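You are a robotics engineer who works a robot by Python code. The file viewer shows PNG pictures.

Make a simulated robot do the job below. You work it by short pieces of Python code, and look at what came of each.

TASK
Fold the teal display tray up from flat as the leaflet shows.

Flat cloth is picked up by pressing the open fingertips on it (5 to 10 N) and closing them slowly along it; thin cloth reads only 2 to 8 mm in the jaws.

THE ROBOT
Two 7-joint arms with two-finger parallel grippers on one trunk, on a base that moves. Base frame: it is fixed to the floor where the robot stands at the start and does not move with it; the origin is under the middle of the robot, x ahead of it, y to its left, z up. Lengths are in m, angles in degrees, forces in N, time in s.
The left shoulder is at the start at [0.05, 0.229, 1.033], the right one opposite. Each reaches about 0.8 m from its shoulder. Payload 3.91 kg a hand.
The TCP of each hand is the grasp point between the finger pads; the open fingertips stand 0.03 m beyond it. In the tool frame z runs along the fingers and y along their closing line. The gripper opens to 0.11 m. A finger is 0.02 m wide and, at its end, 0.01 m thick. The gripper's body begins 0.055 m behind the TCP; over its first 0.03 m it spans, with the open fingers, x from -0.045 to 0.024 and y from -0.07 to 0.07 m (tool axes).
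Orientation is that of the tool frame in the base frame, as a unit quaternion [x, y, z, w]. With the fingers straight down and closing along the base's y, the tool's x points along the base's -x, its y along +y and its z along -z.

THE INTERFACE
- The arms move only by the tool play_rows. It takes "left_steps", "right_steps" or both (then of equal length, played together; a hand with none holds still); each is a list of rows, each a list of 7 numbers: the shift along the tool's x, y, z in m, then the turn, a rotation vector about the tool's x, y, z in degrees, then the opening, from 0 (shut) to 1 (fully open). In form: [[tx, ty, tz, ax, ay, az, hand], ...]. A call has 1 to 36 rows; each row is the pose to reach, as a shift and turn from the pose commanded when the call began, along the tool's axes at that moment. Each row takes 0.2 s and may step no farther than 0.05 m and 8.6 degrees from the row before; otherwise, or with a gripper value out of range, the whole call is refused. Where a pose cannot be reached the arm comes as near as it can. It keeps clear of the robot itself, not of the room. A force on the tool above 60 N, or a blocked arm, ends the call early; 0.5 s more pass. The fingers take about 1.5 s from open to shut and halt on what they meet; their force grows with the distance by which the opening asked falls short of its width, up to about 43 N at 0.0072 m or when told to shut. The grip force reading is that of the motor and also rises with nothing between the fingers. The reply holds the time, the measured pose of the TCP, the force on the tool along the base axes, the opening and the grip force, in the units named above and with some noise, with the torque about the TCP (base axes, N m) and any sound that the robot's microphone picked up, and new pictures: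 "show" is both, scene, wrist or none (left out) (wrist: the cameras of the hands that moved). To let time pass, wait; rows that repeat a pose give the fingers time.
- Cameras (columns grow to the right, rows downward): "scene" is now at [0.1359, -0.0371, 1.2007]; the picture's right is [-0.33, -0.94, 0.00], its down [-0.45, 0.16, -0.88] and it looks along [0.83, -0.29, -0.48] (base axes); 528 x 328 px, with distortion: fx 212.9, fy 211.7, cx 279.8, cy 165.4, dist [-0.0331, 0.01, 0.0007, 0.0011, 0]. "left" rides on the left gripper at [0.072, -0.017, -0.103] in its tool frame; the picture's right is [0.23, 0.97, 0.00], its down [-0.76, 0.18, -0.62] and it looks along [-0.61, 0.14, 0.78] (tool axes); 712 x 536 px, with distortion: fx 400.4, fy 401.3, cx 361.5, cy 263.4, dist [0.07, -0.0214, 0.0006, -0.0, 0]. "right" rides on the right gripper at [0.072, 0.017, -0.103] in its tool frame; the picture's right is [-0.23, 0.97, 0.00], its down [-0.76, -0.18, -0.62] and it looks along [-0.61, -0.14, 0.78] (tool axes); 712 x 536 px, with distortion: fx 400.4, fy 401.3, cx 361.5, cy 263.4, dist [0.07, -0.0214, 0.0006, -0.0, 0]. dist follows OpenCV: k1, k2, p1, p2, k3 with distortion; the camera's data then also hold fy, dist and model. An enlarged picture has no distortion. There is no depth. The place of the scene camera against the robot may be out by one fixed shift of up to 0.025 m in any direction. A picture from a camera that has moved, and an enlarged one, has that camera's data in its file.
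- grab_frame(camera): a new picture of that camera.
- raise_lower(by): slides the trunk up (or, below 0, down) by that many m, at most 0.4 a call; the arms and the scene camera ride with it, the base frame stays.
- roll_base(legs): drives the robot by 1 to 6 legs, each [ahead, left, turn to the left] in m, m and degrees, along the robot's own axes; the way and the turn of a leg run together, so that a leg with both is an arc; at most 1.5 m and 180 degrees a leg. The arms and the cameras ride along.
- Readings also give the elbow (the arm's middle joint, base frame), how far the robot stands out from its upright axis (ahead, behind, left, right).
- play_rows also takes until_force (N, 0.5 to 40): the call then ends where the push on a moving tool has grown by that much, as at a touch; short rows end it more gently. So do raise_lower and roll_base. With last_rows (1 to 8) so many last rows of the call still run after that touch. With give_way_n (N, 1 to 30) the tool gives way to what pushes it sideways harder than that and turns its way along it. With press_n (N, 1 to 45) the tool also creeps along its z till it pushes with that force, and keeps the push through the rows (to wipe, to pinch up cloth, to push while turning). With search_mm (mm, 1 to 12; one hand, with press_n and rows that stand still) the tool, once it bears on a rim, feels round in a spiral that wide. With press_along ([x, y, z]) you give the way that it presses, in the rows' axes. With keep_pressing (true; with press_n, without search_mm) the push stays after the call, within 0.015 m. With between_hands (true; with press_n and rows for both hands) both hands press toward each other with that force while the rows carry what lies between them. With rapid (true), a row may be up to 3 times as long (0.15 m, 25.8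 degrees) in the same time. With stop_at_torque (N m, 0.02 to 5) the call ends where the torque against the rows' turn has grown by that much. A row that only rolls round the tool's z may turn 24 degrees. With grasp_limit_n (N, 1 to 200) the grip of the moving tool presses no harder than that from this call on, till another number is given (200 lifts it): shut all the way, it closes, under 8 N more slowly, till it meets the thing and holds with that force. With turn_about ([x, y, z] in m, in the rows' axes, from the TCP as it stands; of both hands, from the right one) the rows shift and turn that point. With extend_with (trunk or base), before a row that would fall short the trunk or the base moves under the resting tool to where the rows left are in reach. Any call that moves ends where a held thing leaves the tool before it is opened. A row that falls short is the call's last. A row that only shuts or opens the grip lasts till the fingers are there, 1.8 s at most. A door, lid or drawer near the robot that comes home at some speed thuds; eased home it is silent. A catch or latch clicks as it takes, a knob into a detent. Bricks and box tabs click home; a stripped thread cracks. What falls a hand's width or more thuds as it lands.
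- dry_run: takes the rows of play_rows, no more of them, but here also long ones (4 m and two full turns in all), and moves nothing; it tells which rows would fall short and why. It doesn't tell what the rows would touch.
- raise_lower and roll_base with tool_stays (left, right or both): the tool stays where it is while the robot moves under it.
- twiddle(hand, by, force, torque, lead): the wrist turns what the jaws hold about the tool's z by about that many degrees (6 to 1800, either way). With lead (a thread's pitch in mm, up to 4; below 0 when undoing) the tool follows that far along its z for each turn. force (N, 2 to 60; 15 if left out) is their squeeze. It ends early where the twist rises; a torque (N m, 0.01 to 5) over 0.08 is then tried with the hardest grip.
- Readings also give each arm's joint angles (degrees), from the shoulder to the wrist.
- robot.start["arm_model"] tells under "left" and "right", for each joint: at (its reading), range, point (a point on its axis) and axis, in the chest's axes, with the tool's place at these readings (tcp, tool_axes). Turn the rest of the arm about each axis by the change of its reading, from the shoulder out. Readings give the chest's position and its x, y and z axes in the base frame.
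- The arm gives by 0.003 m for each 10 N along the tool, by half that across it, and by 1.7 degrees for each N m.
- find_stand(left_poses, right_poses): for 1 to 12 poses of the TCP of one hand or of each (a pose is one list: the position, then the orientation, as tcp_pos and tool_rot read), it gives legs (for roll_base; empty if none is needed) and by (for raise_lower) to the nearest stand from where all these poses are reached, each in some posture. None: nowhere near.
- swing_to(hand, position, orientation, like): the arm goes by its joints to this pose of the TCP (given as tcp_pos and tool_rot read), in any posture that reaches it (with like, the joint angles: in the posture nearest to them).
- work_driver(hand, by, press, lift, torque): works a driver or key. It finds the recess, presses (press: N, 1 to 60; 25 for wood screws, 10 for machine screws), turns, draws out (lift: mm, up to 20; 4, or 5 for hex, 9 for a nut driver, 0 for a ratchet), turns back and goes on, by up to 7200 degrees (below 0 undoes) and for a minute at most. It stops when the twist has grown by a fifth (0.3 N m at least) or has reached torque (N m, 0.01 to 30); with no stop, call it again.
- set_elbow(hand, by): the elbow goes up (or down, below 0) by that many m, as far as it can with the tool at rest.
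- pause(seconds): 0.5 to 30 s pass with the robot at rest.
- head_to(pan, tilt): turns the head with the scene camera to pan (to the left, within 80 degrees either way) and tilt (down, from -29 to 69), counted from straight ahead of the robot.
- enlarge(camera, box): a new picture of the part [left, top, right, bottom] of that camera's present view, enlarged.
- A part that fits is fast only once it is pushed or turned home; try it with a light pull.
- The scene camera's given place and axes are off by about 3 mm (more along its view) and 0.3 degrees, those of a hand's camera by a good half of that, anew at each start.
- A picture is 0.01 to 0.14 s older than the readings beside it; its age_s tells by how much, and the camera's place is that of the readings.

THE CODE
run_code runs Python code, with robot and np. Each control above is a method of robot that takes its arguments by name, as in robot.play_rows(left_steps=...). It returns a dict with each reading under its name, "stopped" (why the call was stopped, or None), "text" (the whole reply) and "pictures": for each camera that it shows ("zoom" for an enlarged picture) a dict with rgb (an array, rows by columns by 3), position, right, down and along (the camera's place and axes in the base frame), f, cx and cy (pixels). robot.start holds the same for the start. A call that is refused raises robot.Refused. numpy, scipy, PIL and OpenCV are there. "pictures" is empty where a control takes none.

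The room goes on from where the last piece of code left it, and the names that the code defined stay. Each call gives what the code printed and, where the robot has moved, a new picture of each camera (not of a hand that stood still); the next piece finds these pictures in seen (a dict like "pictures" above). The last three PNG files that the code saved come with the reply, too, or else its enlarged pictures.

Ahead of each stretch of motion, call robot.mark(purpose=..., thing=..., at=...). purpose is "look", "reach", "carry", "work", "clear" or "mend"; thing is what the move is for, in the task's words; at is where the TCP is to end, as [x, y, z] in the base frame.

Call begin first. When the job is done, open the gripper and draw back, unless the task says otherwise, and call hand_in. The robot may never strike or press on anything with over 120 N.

Request:
begin()

```text
The code runs in /workdir/runs/start0.
time_s: 0.0
left_tcp_pos: [0.4161, 0.0248, 1.0415]
left_tool_rot: [-0.001, 1.0, 0.0, 0.0]
left_contact_force: [0.4, -0.6, -0.7]
left_wrist_torque: [-0.01, 0.0, 0.0]
left_opening: 0.1101
left_grasp_force: 0.0
left_joint angles: [106.9, 15.9, -74.7, 88.8, -73.2, 109.6, -102.0]
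left_elbow: [0.3389, 0.2955, 1.123]
right_tcp_pos: [0.3849, -0.3191, 1.0341]
right_tool_rot: [-0.001, 1.0, -0.001, 0.0]
right_contact_force: [0.7, 0.0, -0.8]
right_wrist_torque: [0.04, -0.02, 0.0]
right_opening: 0.1102
right_grasp_force: 0.0
right_joint angles: [-15.7, 129.4, 30.0, 106.5, -51.3, 87.6, -148.4]
right_elbow: [0.1208, -0.4604, 1.2218]
trunk travel left (down, up): [-0.253, 0.25]
robot x, y, heading: [0.0011, 0.0021, -0.1]
stands out: [0.461, 0.295, 0.359, 0.537]
chest position: [0.0, 0.0012, 1.0333]
chest axes: [[1.0, 0.0, 0.0], [0.0, 1.0, 0.0], [0.0, 0.0, 1.0]]
head pan, tilt: [-19.2, 28.7]
at 0 s; pictures: scene, right, left
```

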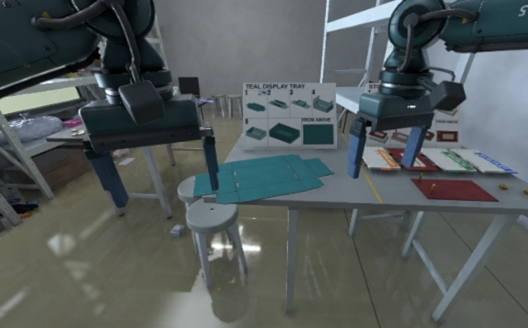

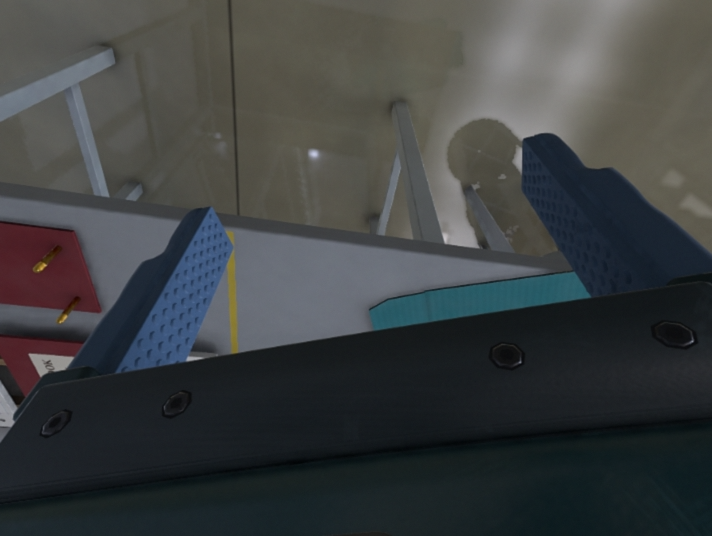

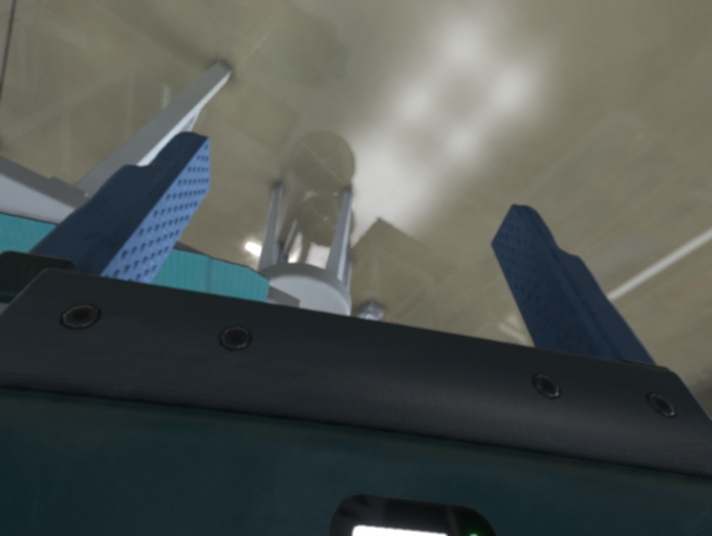

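```python
from PIL import Image
import json
print({k:(v if k not in('pictures','arm_model','text') else None) for k,v in robot.start.items()})
print(robot.start['arm_model'])
a=robot.enlarge(camera='scene',box=[235,75,345,155])
Image.fromarray(a['pictures']['zoom']['rgb']).save('leaf.png')
print({k:v for k,v in a['pictures']['zoom'].items() if k!='rgb'})
b=robot.enlarge(camera='scene',box=[180,135,350,220])
Image.fromarray(b['pictures']['zoom']['rgb']).save('blank.png')
print(b['text'])
```

```text
{'stopped': None, 'text': None, 'time_s': 0.0, 'left_tcp_pos': [0.4161, 0.0248, 1.0415], 'left_tool_rot': [-0.001, 1.0, 0.0, 0.0], 'left_contact_force': [0.4, -0.6, -0.7], 'left_wrist_torque': [-0.01, 0.0, 0.0], 'left_opening': 0.1101, 'left_grasp_force': 0.0, 'left_joint angles': [106.9, 15.9, -74.7, 88.8, -73.2, 109.6, -102.0], 'left_elbow': [0.3389, 0.2955, 1.123], 'right_tcp_pos': [0.3849, -0.3191, 1.0341], 'right_tool_rot': [-0.001, 1.0, -0.001, 0.0], 'right_contact_force': [0.7, 0.0, -0.8], 'right_wrist_torque': [0.04, -0.02, 0.0], 'right_opening': 0.1102, 'right_grasp_force': 0.0, 'right_joint angles': [-15.7, 129.4, 30.0, 106.5, -51.3, 87.6, -148.4], 'right_elbow': [0.1208, -0.4604, 1.2218], 'trunk travel left (down, up)': [-0.253, 0.25], 'robot x, y, heading': [0.0011, 0.0021, -0.1], 'stands out': [0.461, 0.295, 0.359, 0.537], 'chest position': [0.0, 0.0012, 1.0333], 'chest axes': [[1.0, 0.0, 0.0], [0.0, 1.0, 0.0], [0.0, 0.0, 1.0]], 'head pan, tilt': [-19.2, 28.7], 'pictures': None, 'arm_model': None}
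{'left': {'at': [106.87, 15.86, -74.68, 88.77, -73.21, 109.58, -101.96], 'range': [[-66.0, 170.0], [-23.0, 147.0], [-147.0, 147.0], [2.0, 144.0], [-164.0, 164.0], [-115.0, 115.0], [-172.0, 172.0]], 'point': [[0.05, 0.1646, 0.0], [0.05, 0.229, 0.0], [0.1356, 0.2544, 0.026], [0.3389, 0.2952, 0.0931], [0.3759, 0.2126, 0.1308], [0.4158, 0.0245, 0.1992], [0.4158, 0.0245, 0.1442]], 'axis': [[0.0, -1.0, 0.0], [-0.2903, 0.0, 0.9569], [-0.9205, -0.2733, -0.2792], [0.3491, -0.2542, -0.902], [-0.1952, 0.9217, -0.3353], [0.9783, 0.2072, -0.0001], [0.0, 0.0002, 1.0]], 'slides': [False, False, False, False, False, False, False], 'tcp': [0.4158, 0.0245, 0.0092], 'tool_axes': [[-1.0, 0.0001, 0.0], [0.0001, 1.0, -0.0002], [0.0, -0.0002, -1.0]]}, 'right': {'at': [-15.74, 129.38, 29.97, 106.49, -51.32, 87.56, -148.42], 'range': [[-66.0, 170.0], [-23.0, 147.0], [-147.0, 147.0], [2.0, 144.0], [-164.0, 164.0], [-115.0, 115.0], [-172.0, 172.0]], 'point': [[0.05, -0.1646, 0.0], [0.05, -0.229, 0.0], [0.066, -0.3009, 0.0568], [0.1221, -0.4623, 0.192], [0.2125, -0.4251, 0.2005], [0.3861, -0.3183, 0.1918], [0.3861, -0.3183, 0.1368]], 'axis': [[0.0, -1.0, 0.0], [-0.9625, 0.0, 0.2713], [0.1721, -0.7729, 0.6107], [-0.2991, 0.5497, 0.78], [0.8511, 0.5232, -0.0424], [-0.5237, 0.8519, 0.0001], [0.0001, 0.0002, -1.0]], 'slides': [False, False, False, False, False, False, False], 'tcp': [0.3861, -0.3183, 0.0018], 'tool_axes': [[-1.0, -0.0001, -0.0001], [-0.0001, 1.0, 0.0002], [0.0001, 0.0002, -1.0]]}}
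{'position': array([ 0.1359, -0.0371,  1.2007]), 'right': array([-0.3286, -0.9445,  0.    ]), 'down': array([-0.4532,  0.1577, -0.8773]), 'along': array([ 0.8286, -0.2883, -0.4799]), 'f': 861.2, 'cx': 222.5, 'cy': 370.7, 'age_s': 0.042}
3.08 times; it has an f, cx and cy of its own
at 0 s; pictures: leaf.png, blank.png
```

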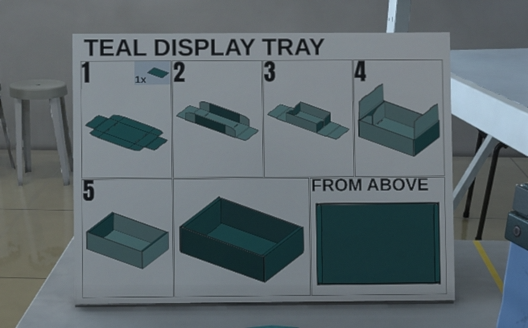

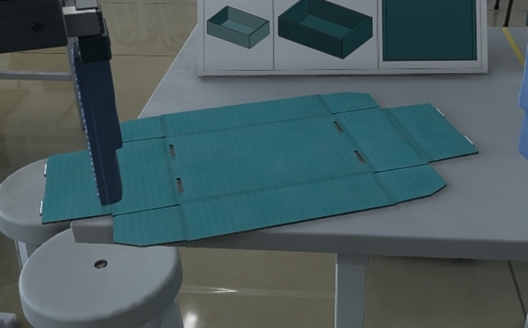

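```python
def zoom(box,name,cam='scene',up=2):
    a=robot.enlarge(camera=cam,box=box)
    p=a['pictures']['zoom']
    im=Image.fromarray(p['rgb'])
    im=im.resize((im.width*up,im.height*up),Image.LANCZOS)
    im.save(name)
    return p
z1=zoom([243,86,293,118],'l1.png')
z2=zoom([287,86,337,118],'l2.png')
z3=zoom([243,116,303,152],'l3.png')
```

```text
at 0 s; pictures: l1.png, l2.png, l3.png
```

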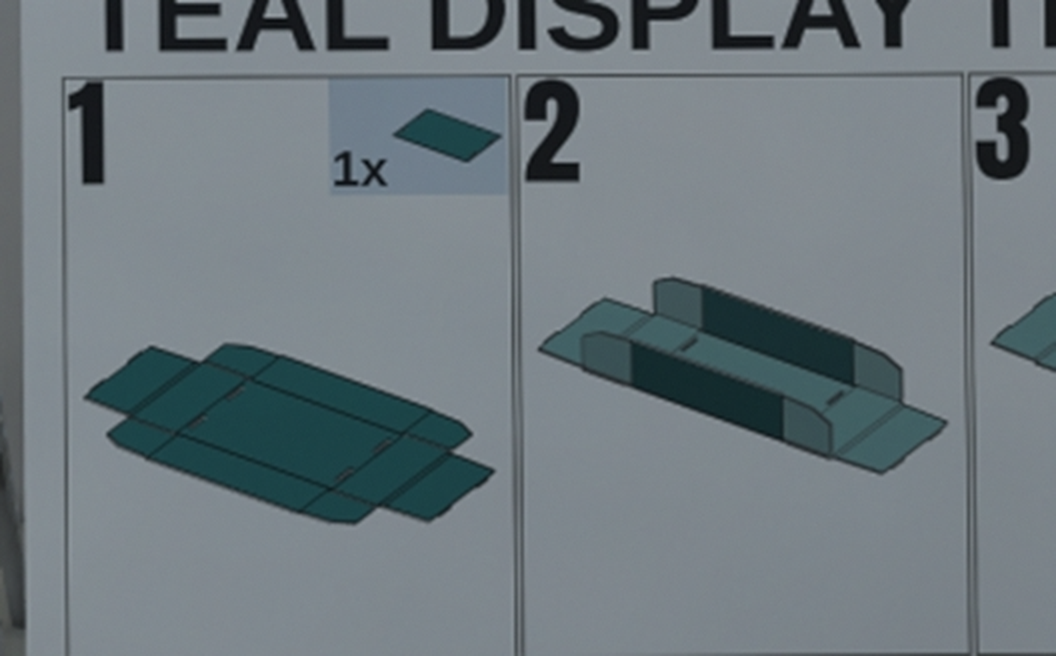

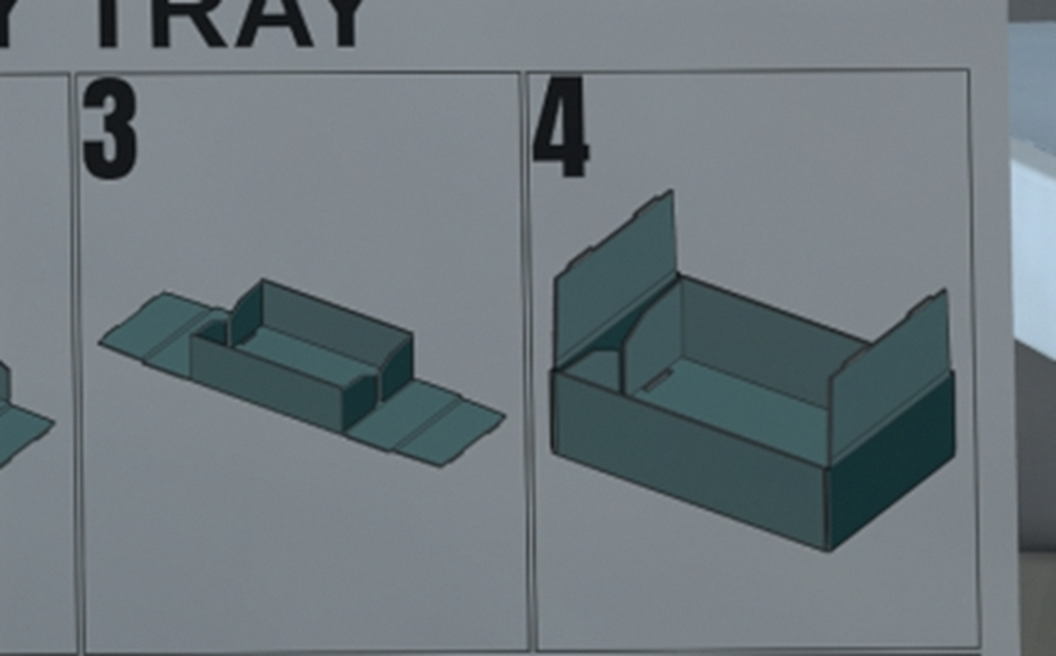

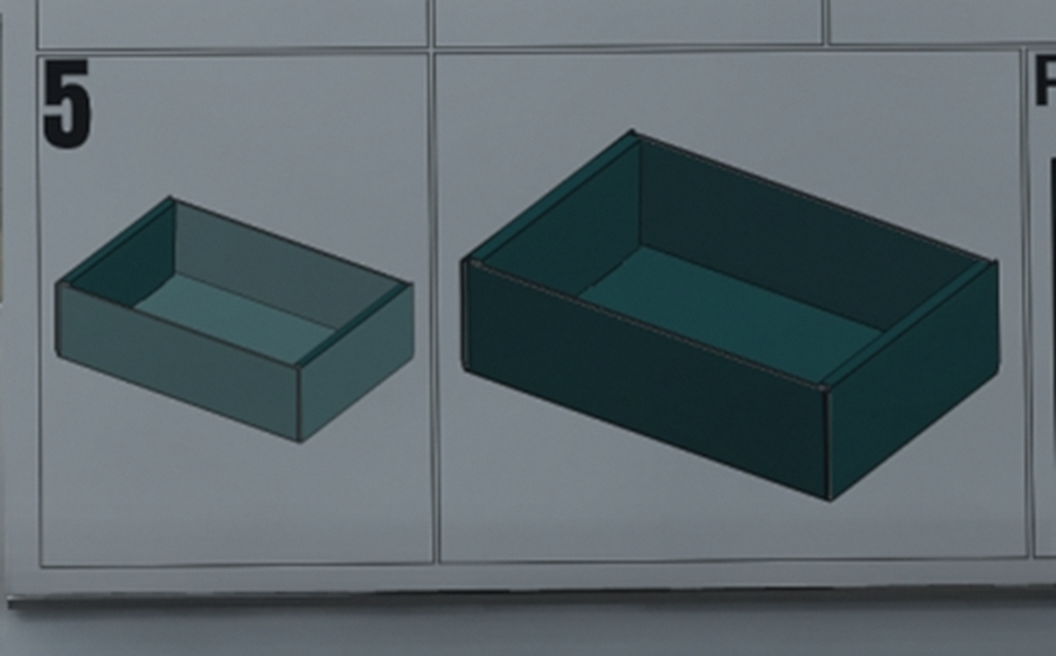

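```python
zA=zoom([185,155,265,205],'b1.png')
zB=zoom([265,148,345,198],'b2.png')
zC=zoom([200,175,280,225],'b3.png')
for z in (zA,zB,zC): print({k:v for k,v in z.items() if k!='rgb'})
for c,p in robot.start['pictures'].items(): print(c,{k:v for k,v in p.items() if k!='rgb'})
```

```text
{'position': array([ 0.1359, -0.0371,  1.2007]), 'right': array([-0.3286, -0.9445,  0.    ]), 'down': array([-0.4532,  0.1577, -0.8773]), 'along': array([ 0.8286, -0.2883, -0.4799]), 'f': 1379.4, 'cx': 621.7, 'cy': 68.4, 'age_s': 0.042}
{'position': array([ 0.1359, -0.0371,  1.2007]), 'right': array([-0.3286, -0.9445,  0.    ]), 'down': array([-0.4532,  0.1577, -0.8773]), 'along': array([ 0.8286, -0.2883, -0.4799]), 'f': 1386.6, 'cx': 99.4, 'cy': 114.1, 'age_s': 0.042}
{'position': array([ 0.1359, -0.0371,  1.2007]), 'right': array([-0.3286, -0.9445,  0.    ]), 'down': array([-0.4532,  0.1577, -0.8773]), 'along': array([ 0.8286, -0.2883, -0.4799]), 'f': 1379.4, 'cx': 523.8, 'cy': -63.0, 'age_s': 0.042}
scene {'position': array([ 0.1359, -0.0371,  1.2007]), 'right': array([-0.3286, -0.9445,  0.    ]), 'down': array([-0.4532,  0.1577, -0.8773]), 'along': array([ 0.8286, -0.2883, -0.4799]), 'f': 212.9, 'cx': 279.8, 'cy': 165.4, 'fy': 211.7, 'dist': array([-0.0331,  0.01  ,  0.0007,  0.0011,  0.    ]), 'model': 'radial', 'age_s': 0.042}
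right {'position': array([ 0.3143, -0.3003,  1.1379]), 'right': array([ 0.2275,  0.9738, -0.0016]), 'down': array([ 0.7602, -0.1767,  0.6252]), 'along': array([ 0.6086, -0.1435, -0.7805]), 'f': 400.4, 'cx': 361.5, 'cy': 263.4, 'fy': 401.3, 'dist': array([ 0.07  , -0.0214,  0.0006, -0.    ,  0.    ]), 'model': 'radial', 'age_s': 0.034}
left {'position': array([0.3435, 0.0076, 1.1442]), 'right': array([-2.268e-01,  9.740e-01,  2.000e-04]), 'down': array([0.7608, 0.177 , 0.6243]), 'along': array([ 0.6081,  0.1417, -0.7811]), 'f': 400.4, 'cx': 361.5, 'cy': 263.4, 'fy': 401.3, 'dist': array([ 0.07  , -0.0214,  0.0006, -0.    ,  0.    ]), 'model': 'radial', 'age_s': 0.044}
at 0 s; pictures: b1.png, b2.png, b3.png
```

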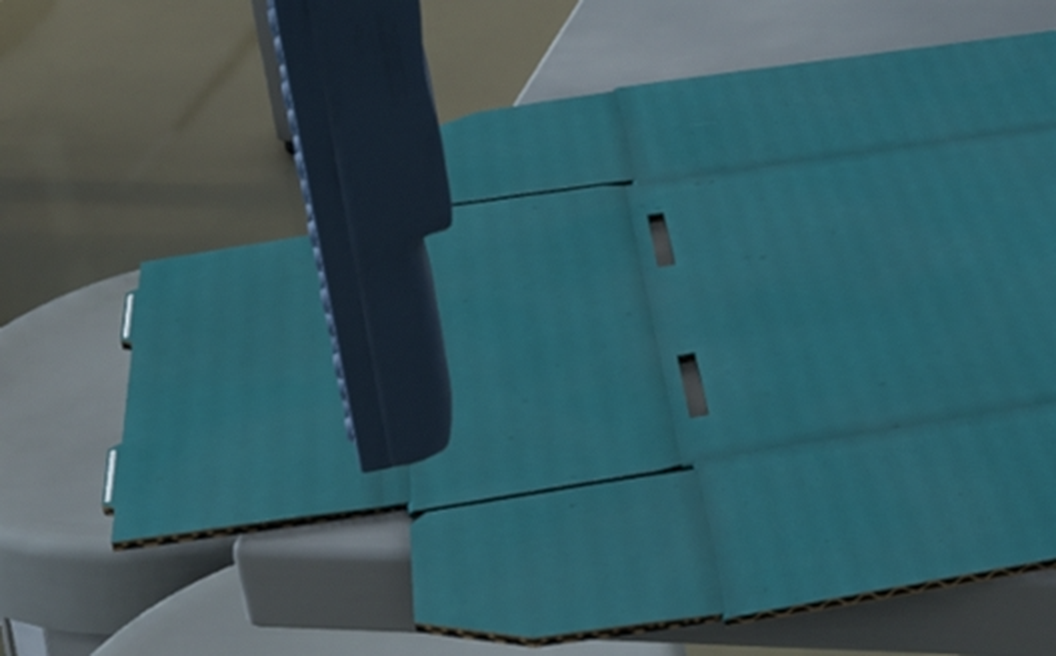

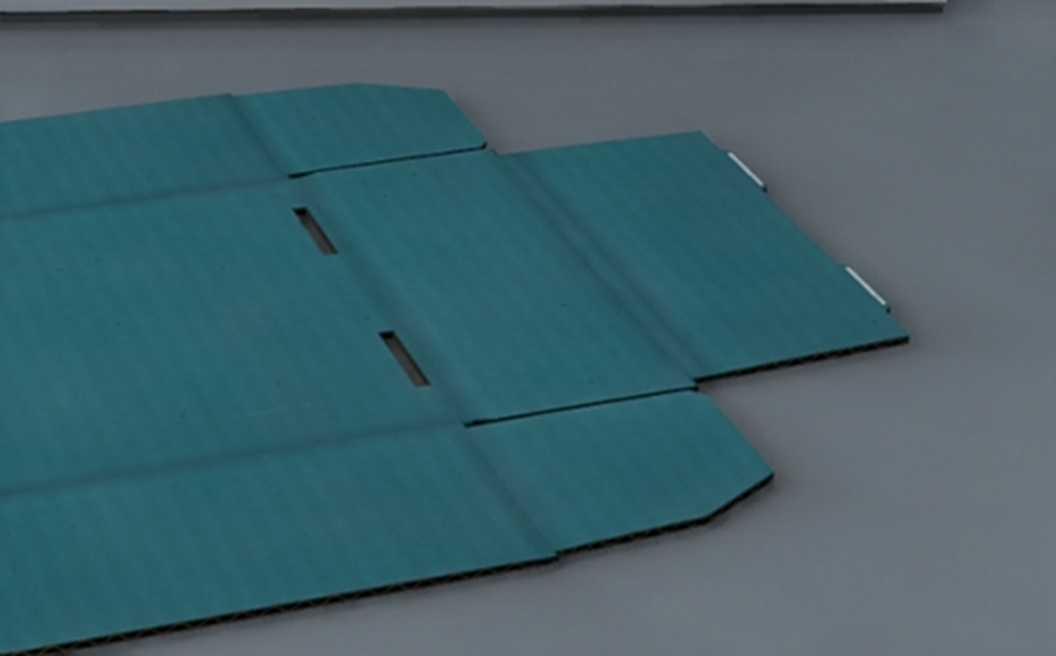

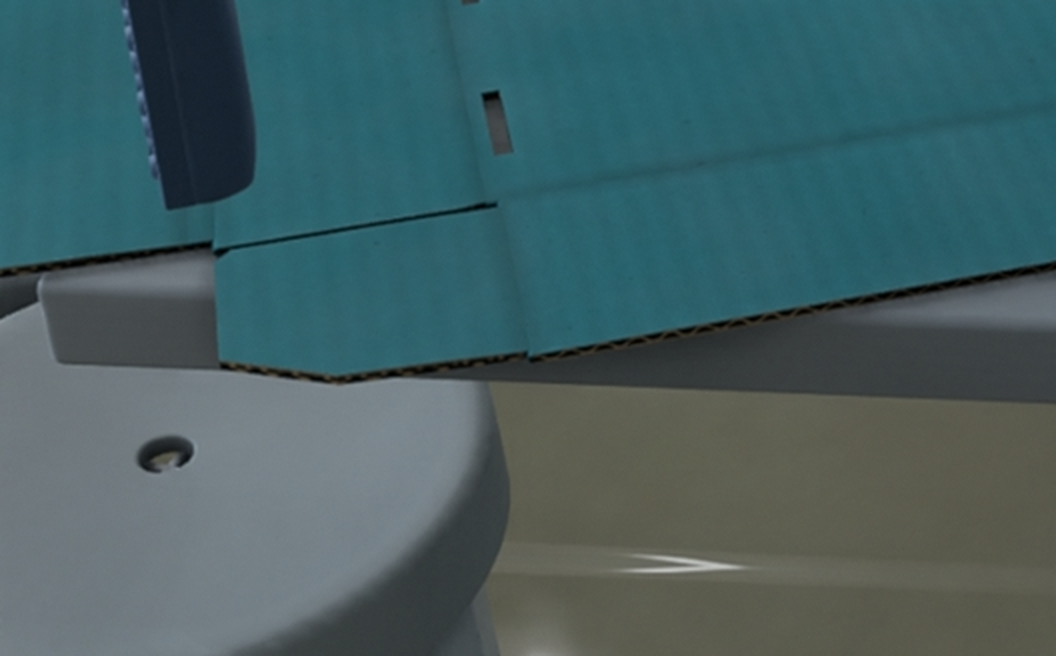

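```python
zR=zoom([350,230,600,380],'r1.png','right',up=2)
zL=zoom([140,210,320,330],'r2.png','left',up=2)
for z in (zR,zL): print(z['rgb'].shape,{k:v for k,v in z.items() if k!='rgb'})
```

```text
(539, 712, 3) {'position': array([ 0.3143, -0.3003,  1.1379]), 'right': array([ 0.2275,  0.9738, -0.0016]), 'down': array([ 0.7602, -0.1767,  0.6252]), 'along': array([ 0.6086, -0.1435, -0.7805]), 'f': 1163.8, 'cx': 33.4, 'cy': 149.7, 'age_s': 0.034}
(539, 712, 3) {'position': array([0.3435, 0.0076, 1.1442]), 'right': array([-2.268e-01,  9.740e-01,  2.000e-04]), 'down': array([0.7608, 0.177 , 0.6243]), 'along': array([ 0.6081,  0.1417, -0.7811]), 'f': 1619.6, 'cx': 879.2, 'cy': 242.9, 'age_s': 0.044}
at 0 s; pictures: r1.png, r2.png
```

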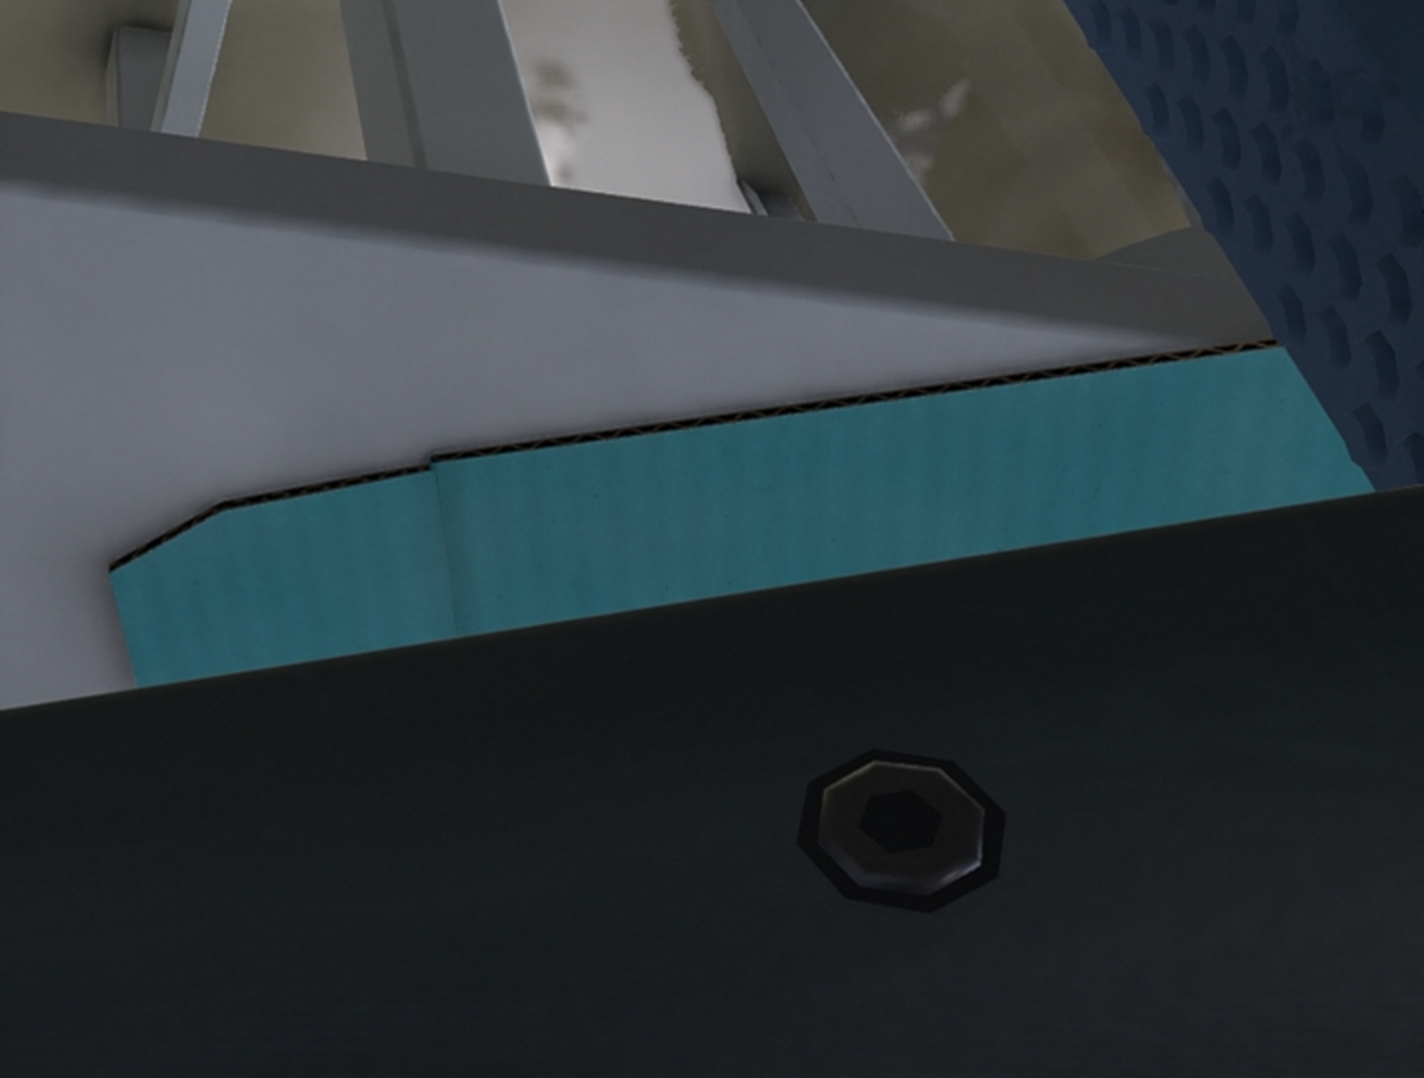

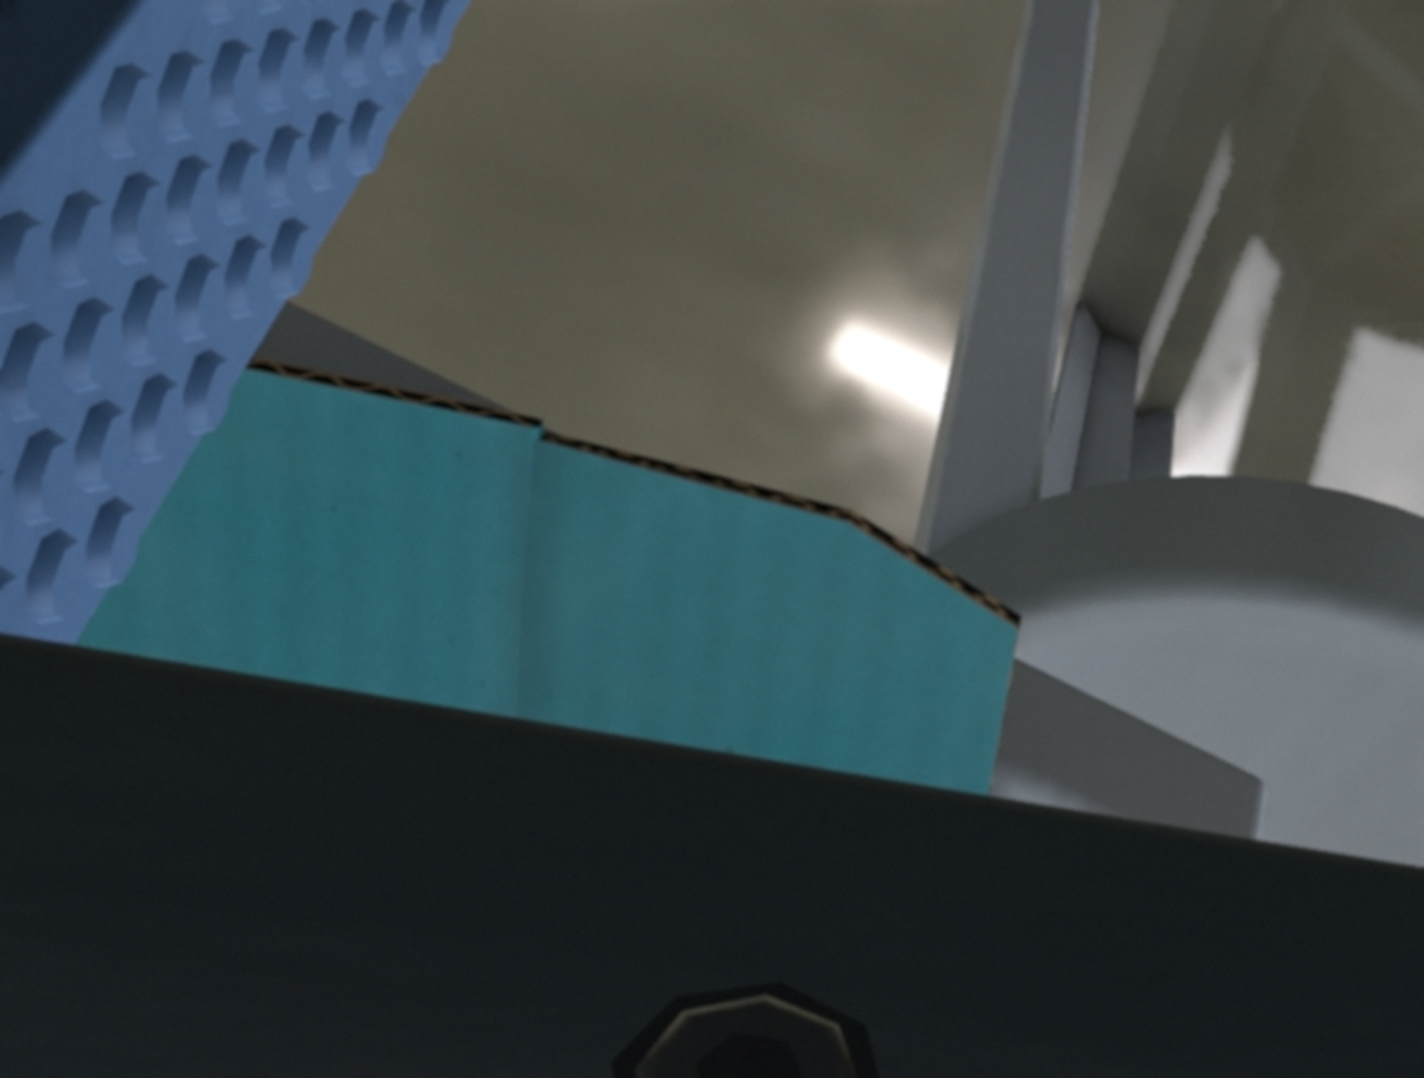

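```python
import cv2
from scipy.spatial.transform import Rotation as Rot
np.set_printoptions(precision=4,suppress=True,linewidth=150)
def ray(p,u,v,up=1):
    u=(u+0.5)/up-0.5; v=(v+0.5)/up-0.5
    if 'dist' in p:
        K=np.array([[p['f'],0,p['cx']],[0,p['fy'],p['cy']],[0,0,1]])
        x,y=cv2.undistortPoints(np.array([[[u,v]]],float),K,np.array(p['dist'])).ravel()
    else:
        x=(u-p['cx'])/p['f']; y=(v-p['cy'])/p['f']
    d=np.array(p['along'])+x*np.array(p['right'])+y*np.array(p['down'])
    return np.array(p['position'],float),d/np.linalg.norm(d)
def tri(*rs):
    A=np.zeros((3,3));b=np.zeros(3)
    for o,d in rs:
        M=np.eye(3)-np.outer(d,d);A+=M;b+=M@o
    X=np.linalg.solve(A,b)
    return X,[round(float(np.linalg.norm(np.cross(X-o,d))),4) for o,d in rs]
def onz(r,z):
    o,d=r; return o+d*(z-o[2])/d[2]
print(tri(ray(zR,110,573,2),ray(zB,773,473,2)))
print(tri(ray(zR,224,509,2),ray(zB,708,516,2)))
print(tri(ray(zR,431,464,2),ray(zB,558,556,2)))
print(tri(ray(zL,541,428,2),ray(zC,528,356,2)))
print(tri(ray(zL,850,520,2),ray(zC,340,377,2)))
print(tri(ray(zL,1019,627,2),ray(zC,220,363,2)))
```

```text
(array([ 0.6434, -0.3685,  0.8074]), [0.0008, 0.0008])
(array([ 0.63  , -0.3427,  0.8087]), [0.0009, 0.0009])
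(array([ 0.6294, -0.3017,  0.8066]), [0.001, 0.001])
(array([ 0.6204, -0.0858,  0.8221]), [0.0009, 0.0009])
(array([ 0.6256, -0.0467,  0.8231]), [0.0006, 0.0006])
(array([ 0.637 , -0.0234,  0.8249]), [0.0, 0.0])
at 0 s; pictures: none, as the robot has not moved
```

```python
from scipy.optimize import least_squares
pairs=[(ray(zR,110,573,2),ray(zB,773,473,2)),(ray(zR,224,509,2),ray(zB,708,516,2)),(ray(zR,431,464,2),ray(zB,558,556,2)),
(ray(zL,541,428,2),ray(zC,528,356,2)),(ray(zL,850,520,2),ray(zC,340,377,2)),(ray(zL,1019,627,2),ray(zC,220,363,2))]
def res(x):
    r=[]
    for h,s in pairs:
        P=onz(h,x[3]); r+=list(np.cross(P-(s[0]+x[:3]),s[1])/0.001)
    r+=list(x[:3]/0.015)
    return r
s=least_squares(res,[0,0,0,0.81]);print(s.x,s.cost, np.sqrt(np.diag(np.linalg.inv(s.jac.T@s.jac))))
f1=zoom([90,170,170,225],'f1.png'); f2=zoom([340,135,425,190],'f2.png')
f3=zoom([0,0,264,230],'f3.png')
```

```text
[-0.0024 -0.0013 -0.0014  0.8093] 7.130865823538017 [0.0046 0.0009 0.0047 0.0043]
at 0 s; pictures: f1.png, f2.png, f3.png
```

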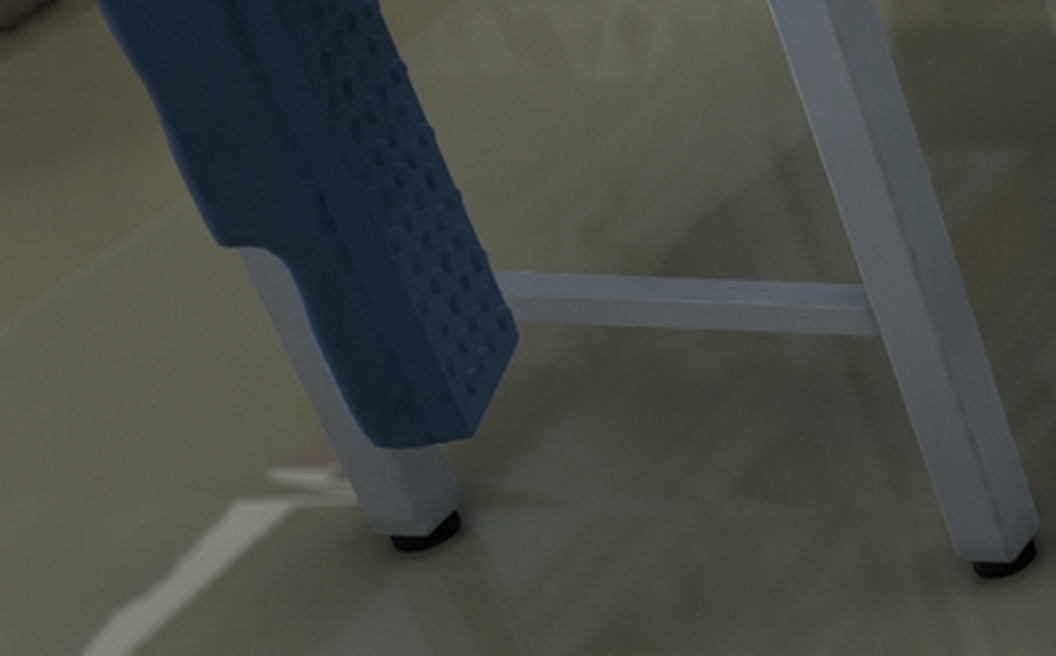

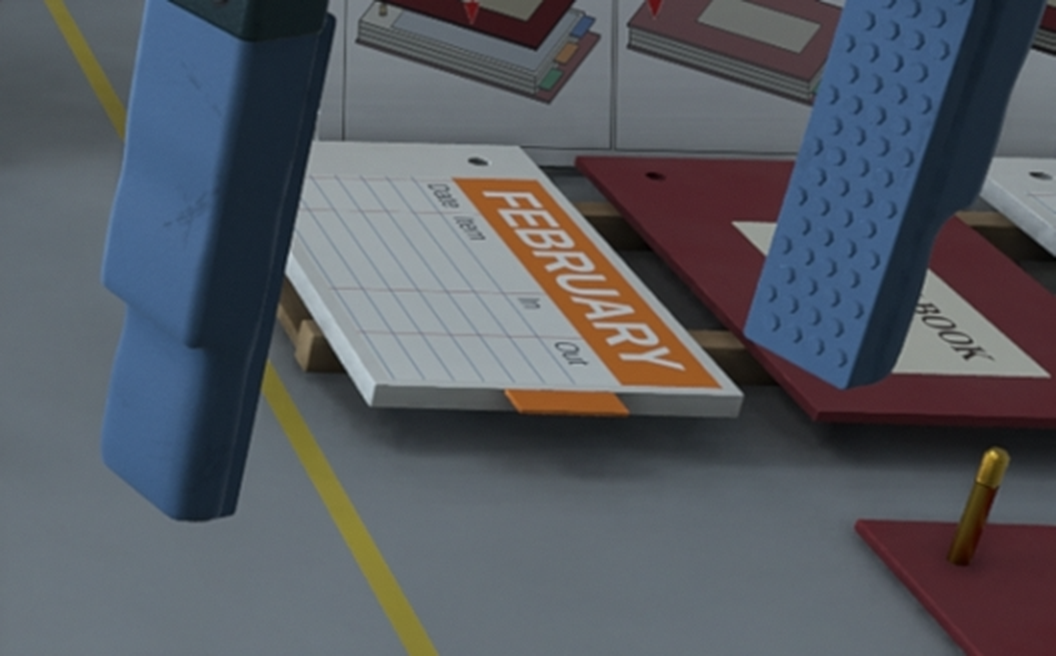

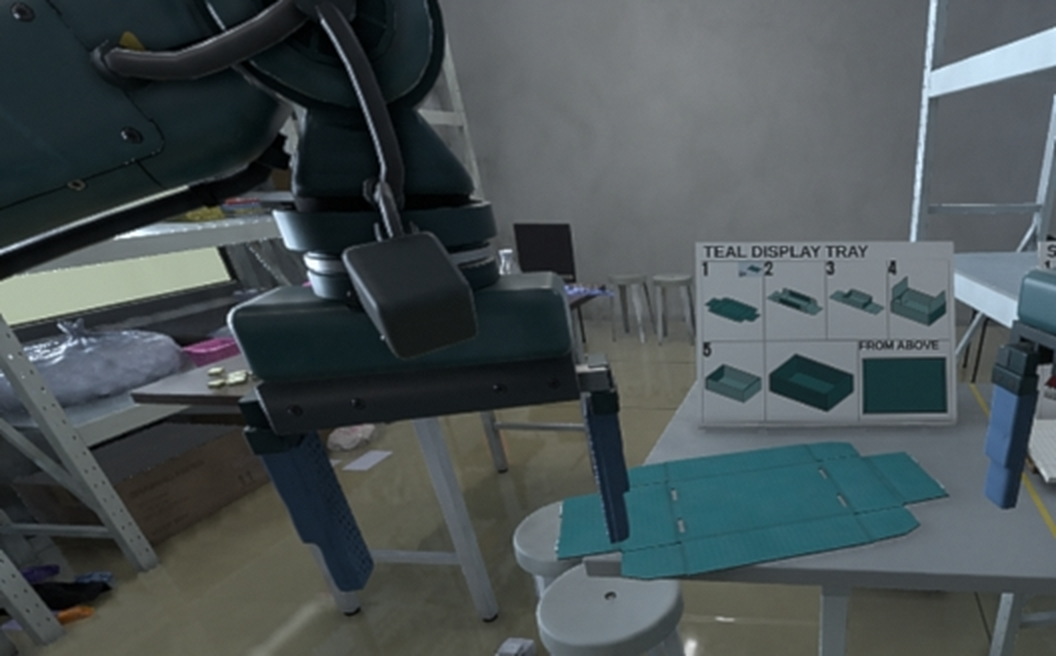

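```python
known=[(ray(f1,473,436,2),[0.4061,0.0798,1.0115]),(ray(f1,518,338,2),[0.4261,0.0798,1.0115]),(ray(zA,362,471,2),[0.4061,-0.0302,1.0115]),
(ray(f2,847,388,2),[0.3749,-0.3741,1.0041]),(ray(f2,744,335,2),[0.3949,-0.3741,1.0041]),(ray(f2,235,514,2),[0.3749,-0.2641,1.0041])]
def res(x):
    r=[];R=Rot.from_rotvec(x[4:7])
    for h,s in pairs:
        P=onz(h,x[3]); r+=list(np.cross(P-(s[0]+x[:3]),R.apply(s[1]))/0.002)
    for s,P in known:
        P=np.array(P)+[0,0,x[7]]
        r+=list(np.cross(P-(s[0]+x[:3]),R.apply(s[1]))/0.001)
    r+=list(x[:3]/0.015)+list(x[4:7]/0.005)+[x[7]/0.002]
    return r
s=least_squares(res,[0,0,0,0.81,0,0,0,0]);print(s.x,s.cost, np.sqrt(np.diag(np.linalg.inv(s.jac.T@s.jac))))
print(np.array(s.fun[:36]).reshape(-1,3))
```

```text
[-0.0018 -0.0064 -0.008   0.8056  0.0019 -0.0052  0.0051  0.0017] 7.102005949066779 [0.0011 0.0015 0.0024 0.0026 0.0022 0.0037 0.0027 0.0016]
[[ 0.246   0.8528 -0.3931]
 [-0.086   0.6919 -0.6466]
 [ 0.136   0.8639 -0.4031]
 [-0.4178 -0.5456 -0.4745]
 [-0.4429 -0.4267 -0.5733]
 [-0.1909 -0.3171 -0.2717]
 [ 0.4098 -0.1247  0.5356]
 [ 0.4809  0.3799  1.0437]
 [-0.7919 -0.0499 -1.2042]
 [-0.2927 -0.3615  0.2624]
 [ 0.0922  0.1102 -0.0662]
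 [ 0.4877 -0.4992  1.2182]]
at 0 s; pictures: none, as the robot has not moved
```

```python
SH=s.x[:3].copy(); SR=Rot.from_rotvec(s.x[4:7])
def fix(p):
    q=dict(p); q['position']=np.array(p['position'])+SH
    for k in('right','down','along'): q[k]=SR.apply(p[k])
    return q
def proj(p,P):
    P=np.asarray(P,float); d=P-p['position']
    z=d@p['along']; x=d@p['right']/z; y=d@p['down']/z
    if 'dist' in p:
        k1,k2,p1,p2,k3=p['dist']; r2=x*x+y*y; g=1+k1*r2+k2*r2*r2
        x,y=x*g+2*p1*x*y+p2*(r2+2*x*x), y*g+p1*(r2+2*y*y)+2*p2*x*y
        return np.stack([x*p['f']+p['cx'],y*p['fy']+p['cy']],-1)
    return np.stack([x*p['f']+p['cx'],y*p['f']+p['cy']],-1)
def plan(p,z,x0,x1,y0,y1,name,sc=1500,g=0.05):
    xs=np.arange(x1,x0,-1/sc); ys=np.arange(y1,y0,-1/sc)
    X,Y=np.meshgrid(xs,ys,indexing='ij')
    uv=proj(p,np.stack([X,Y,np.full_like(X,z)],-1)).astype(np.float32)
    im=cv2.remap(np.ascontiguousarray(p['rgb']),uv[...,0],uv[...,1],cv2.INTER_CUBIC)
    ov=im.copy()
    for x in np.arange(np.ceil(x0/g)*g,x1,g):
        r=int((x1-x)*sc); cv2.line(ov,(0,r),(im.shape[1],r),(255,255,0),1); cv2.putText(im,'%.2f'%x,(2,r-2),0,0.45,(255,255,255),1);cv2.putText(ov,'%.2f'%x,(2,r-2),0,0.45,(255,255,255),1)
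    for y in np.arange(np.ceil(y0/g)*g,y1,g):
        c=int((y1-y)*sc); cv2.line(ov,(c,0),(c,im.shape[0]),(255,255,0),1); cv2.putText(im,'%.2f'%y,(c+2,12),0,0.45,(255,255,255),1);cv2.putText(ov,'%.2f'%y,(c+2,12),0,0.45,(255,255,255),1)
    Image.fromarray(cv2.addWeighted(im,0.75,ov,0.25,0)).save(name)
zW=zoom([180,110,400,225],'w.png')
plan(fix(zW),0.806,0.55,1.2,-0.7,0.15,'plan.png')
Z=0.806
def P(z,u,v,zz=None): return onz(ray(fix(z),u,v,2),zz or Z)
pts={'L inner near':P(zA,113,543),'L inner far':P(zA,141,262),'L wall top near':P(zA,411,513),'L base near':P(zA,692,466),'L base far':P(zA,633,182),
'near wall L':P(zA,724,619),'far wall L':P(zA,617,88),'ear NL end':P(zA,415,625),'ear NL ch':P(zA,535,639),
'slotLF a':P(zA,647,214),'slotLF b':P(zA,675,264),'slotLN a':P(zA,678,354),'slotLN b':P(zA,709,415),
'R inner near':P(zB,908,337),'R inner far':P(zB,701,131),'R wall top near':P(zB,696,384),'R wall top far':P(zB,492,151),'R base near':P(zB,466,425),'R base far':P(zB,289,176),
'near wall R':P(zB,558,556),'far wall R':P(zB,230,94),'ear NR end':P(zB,773,473),'ear NR root':P(zB,705,391),'ear FR end':P(zB,443,91),'ear FR ch':P(zB,360,83),'ear FR root':P(zB,486,143),
'slotRF a':P(zB,292,210),'slotRF b':P(zB,338,252),'slotRN a':P(zB,378,333),'slotRN b':P(zB,431,384),
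'tabR1':P(zB,729,153),'tabR1b':P(zB,765,186)}
for k,v in pts.items(): print(k,v)
print('table corner',P(zA,237,540,0.803),P(zA,515,105,0.803),P(zA,580,0,0.803),P(zC,1050,322,0.803))
```

```text
L inner near [0.7097 0.0384 0.806 ]
L inner far [0.8418 0.0334 0.806 ]
L wall top near [ 0.699  -0.0279  0.806 ]
L base near [ 0.6964 -0.0935  0.806 ]
L base far [ 0.8425 -0.0996  0.806 ]
near wall L [ 0.6351 -0.091   0.806 ]
far wall L [ 0.9031 -0.1031  0.806 ]
ear NL end [ 0.6556 -0.0257  0.806 ]
ear NL ch [ 0.6418 -0.0504  0.806 ]
slotLF a [ 0.8227 -0.1007  0.806 ]
slotLF b [ 0.7928 -0.104   0.806 ]
slotLN a [ 0.7474 -0.0979  0.806 ]
slotLN b [ 0.7169 -0.101   0.806 ]
R inner near [ 0.6878 -0.4357  0.806 ]
R inner far [ 0.8192 -0.4423  0.806 ]
R wall top near [ 0.685  -0.3697  0.806 ]
R wall top far [ 0.828 -0.375  0.806]
R base near [ 0.6865 -0.304   0.806 ]
R base far [ 0.833 -0.31   0.806]
near wall R [ 0.6255 -0.3013  0.806 ]
far wall R [ 0.893  -0.3122  0.806 ]
ear NR end [ 0.6405 -0.3678  0.806 ]
ear NR root [ 0.681  -0.3703  0.806 ]
ear FR end [ 0.8724 -0.3777  0.806 ]
ear FR ch [ 0.8869 -0.3547  0.806 ]
ear FR root [ 0.8337 -0.3755  0.806 ]
slotRF a [ 0.8121 -0.3031  0.806 ]
slotRF b [ 0.7837 -0.3066  0.806 ]
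slotRN a [ 0.7373 -0.3002  0.806 ]
slotRN b [ 0.7081 -0.3034  0.806 ]
tabR1 [ 0.8027 -0.4432  0.806 ]
tabR1b [ 0.7796 -0.4429  0.806 ]
table corner [0.7058 0.0115 0.803 ] [ 0.908  -0.0728  0.803 ] [ 0.9764 -0.1006  0.803 ] [ 0.6123 -0.2061  0.803 ]
at 0 s; pictures: w.png, plan.png
```

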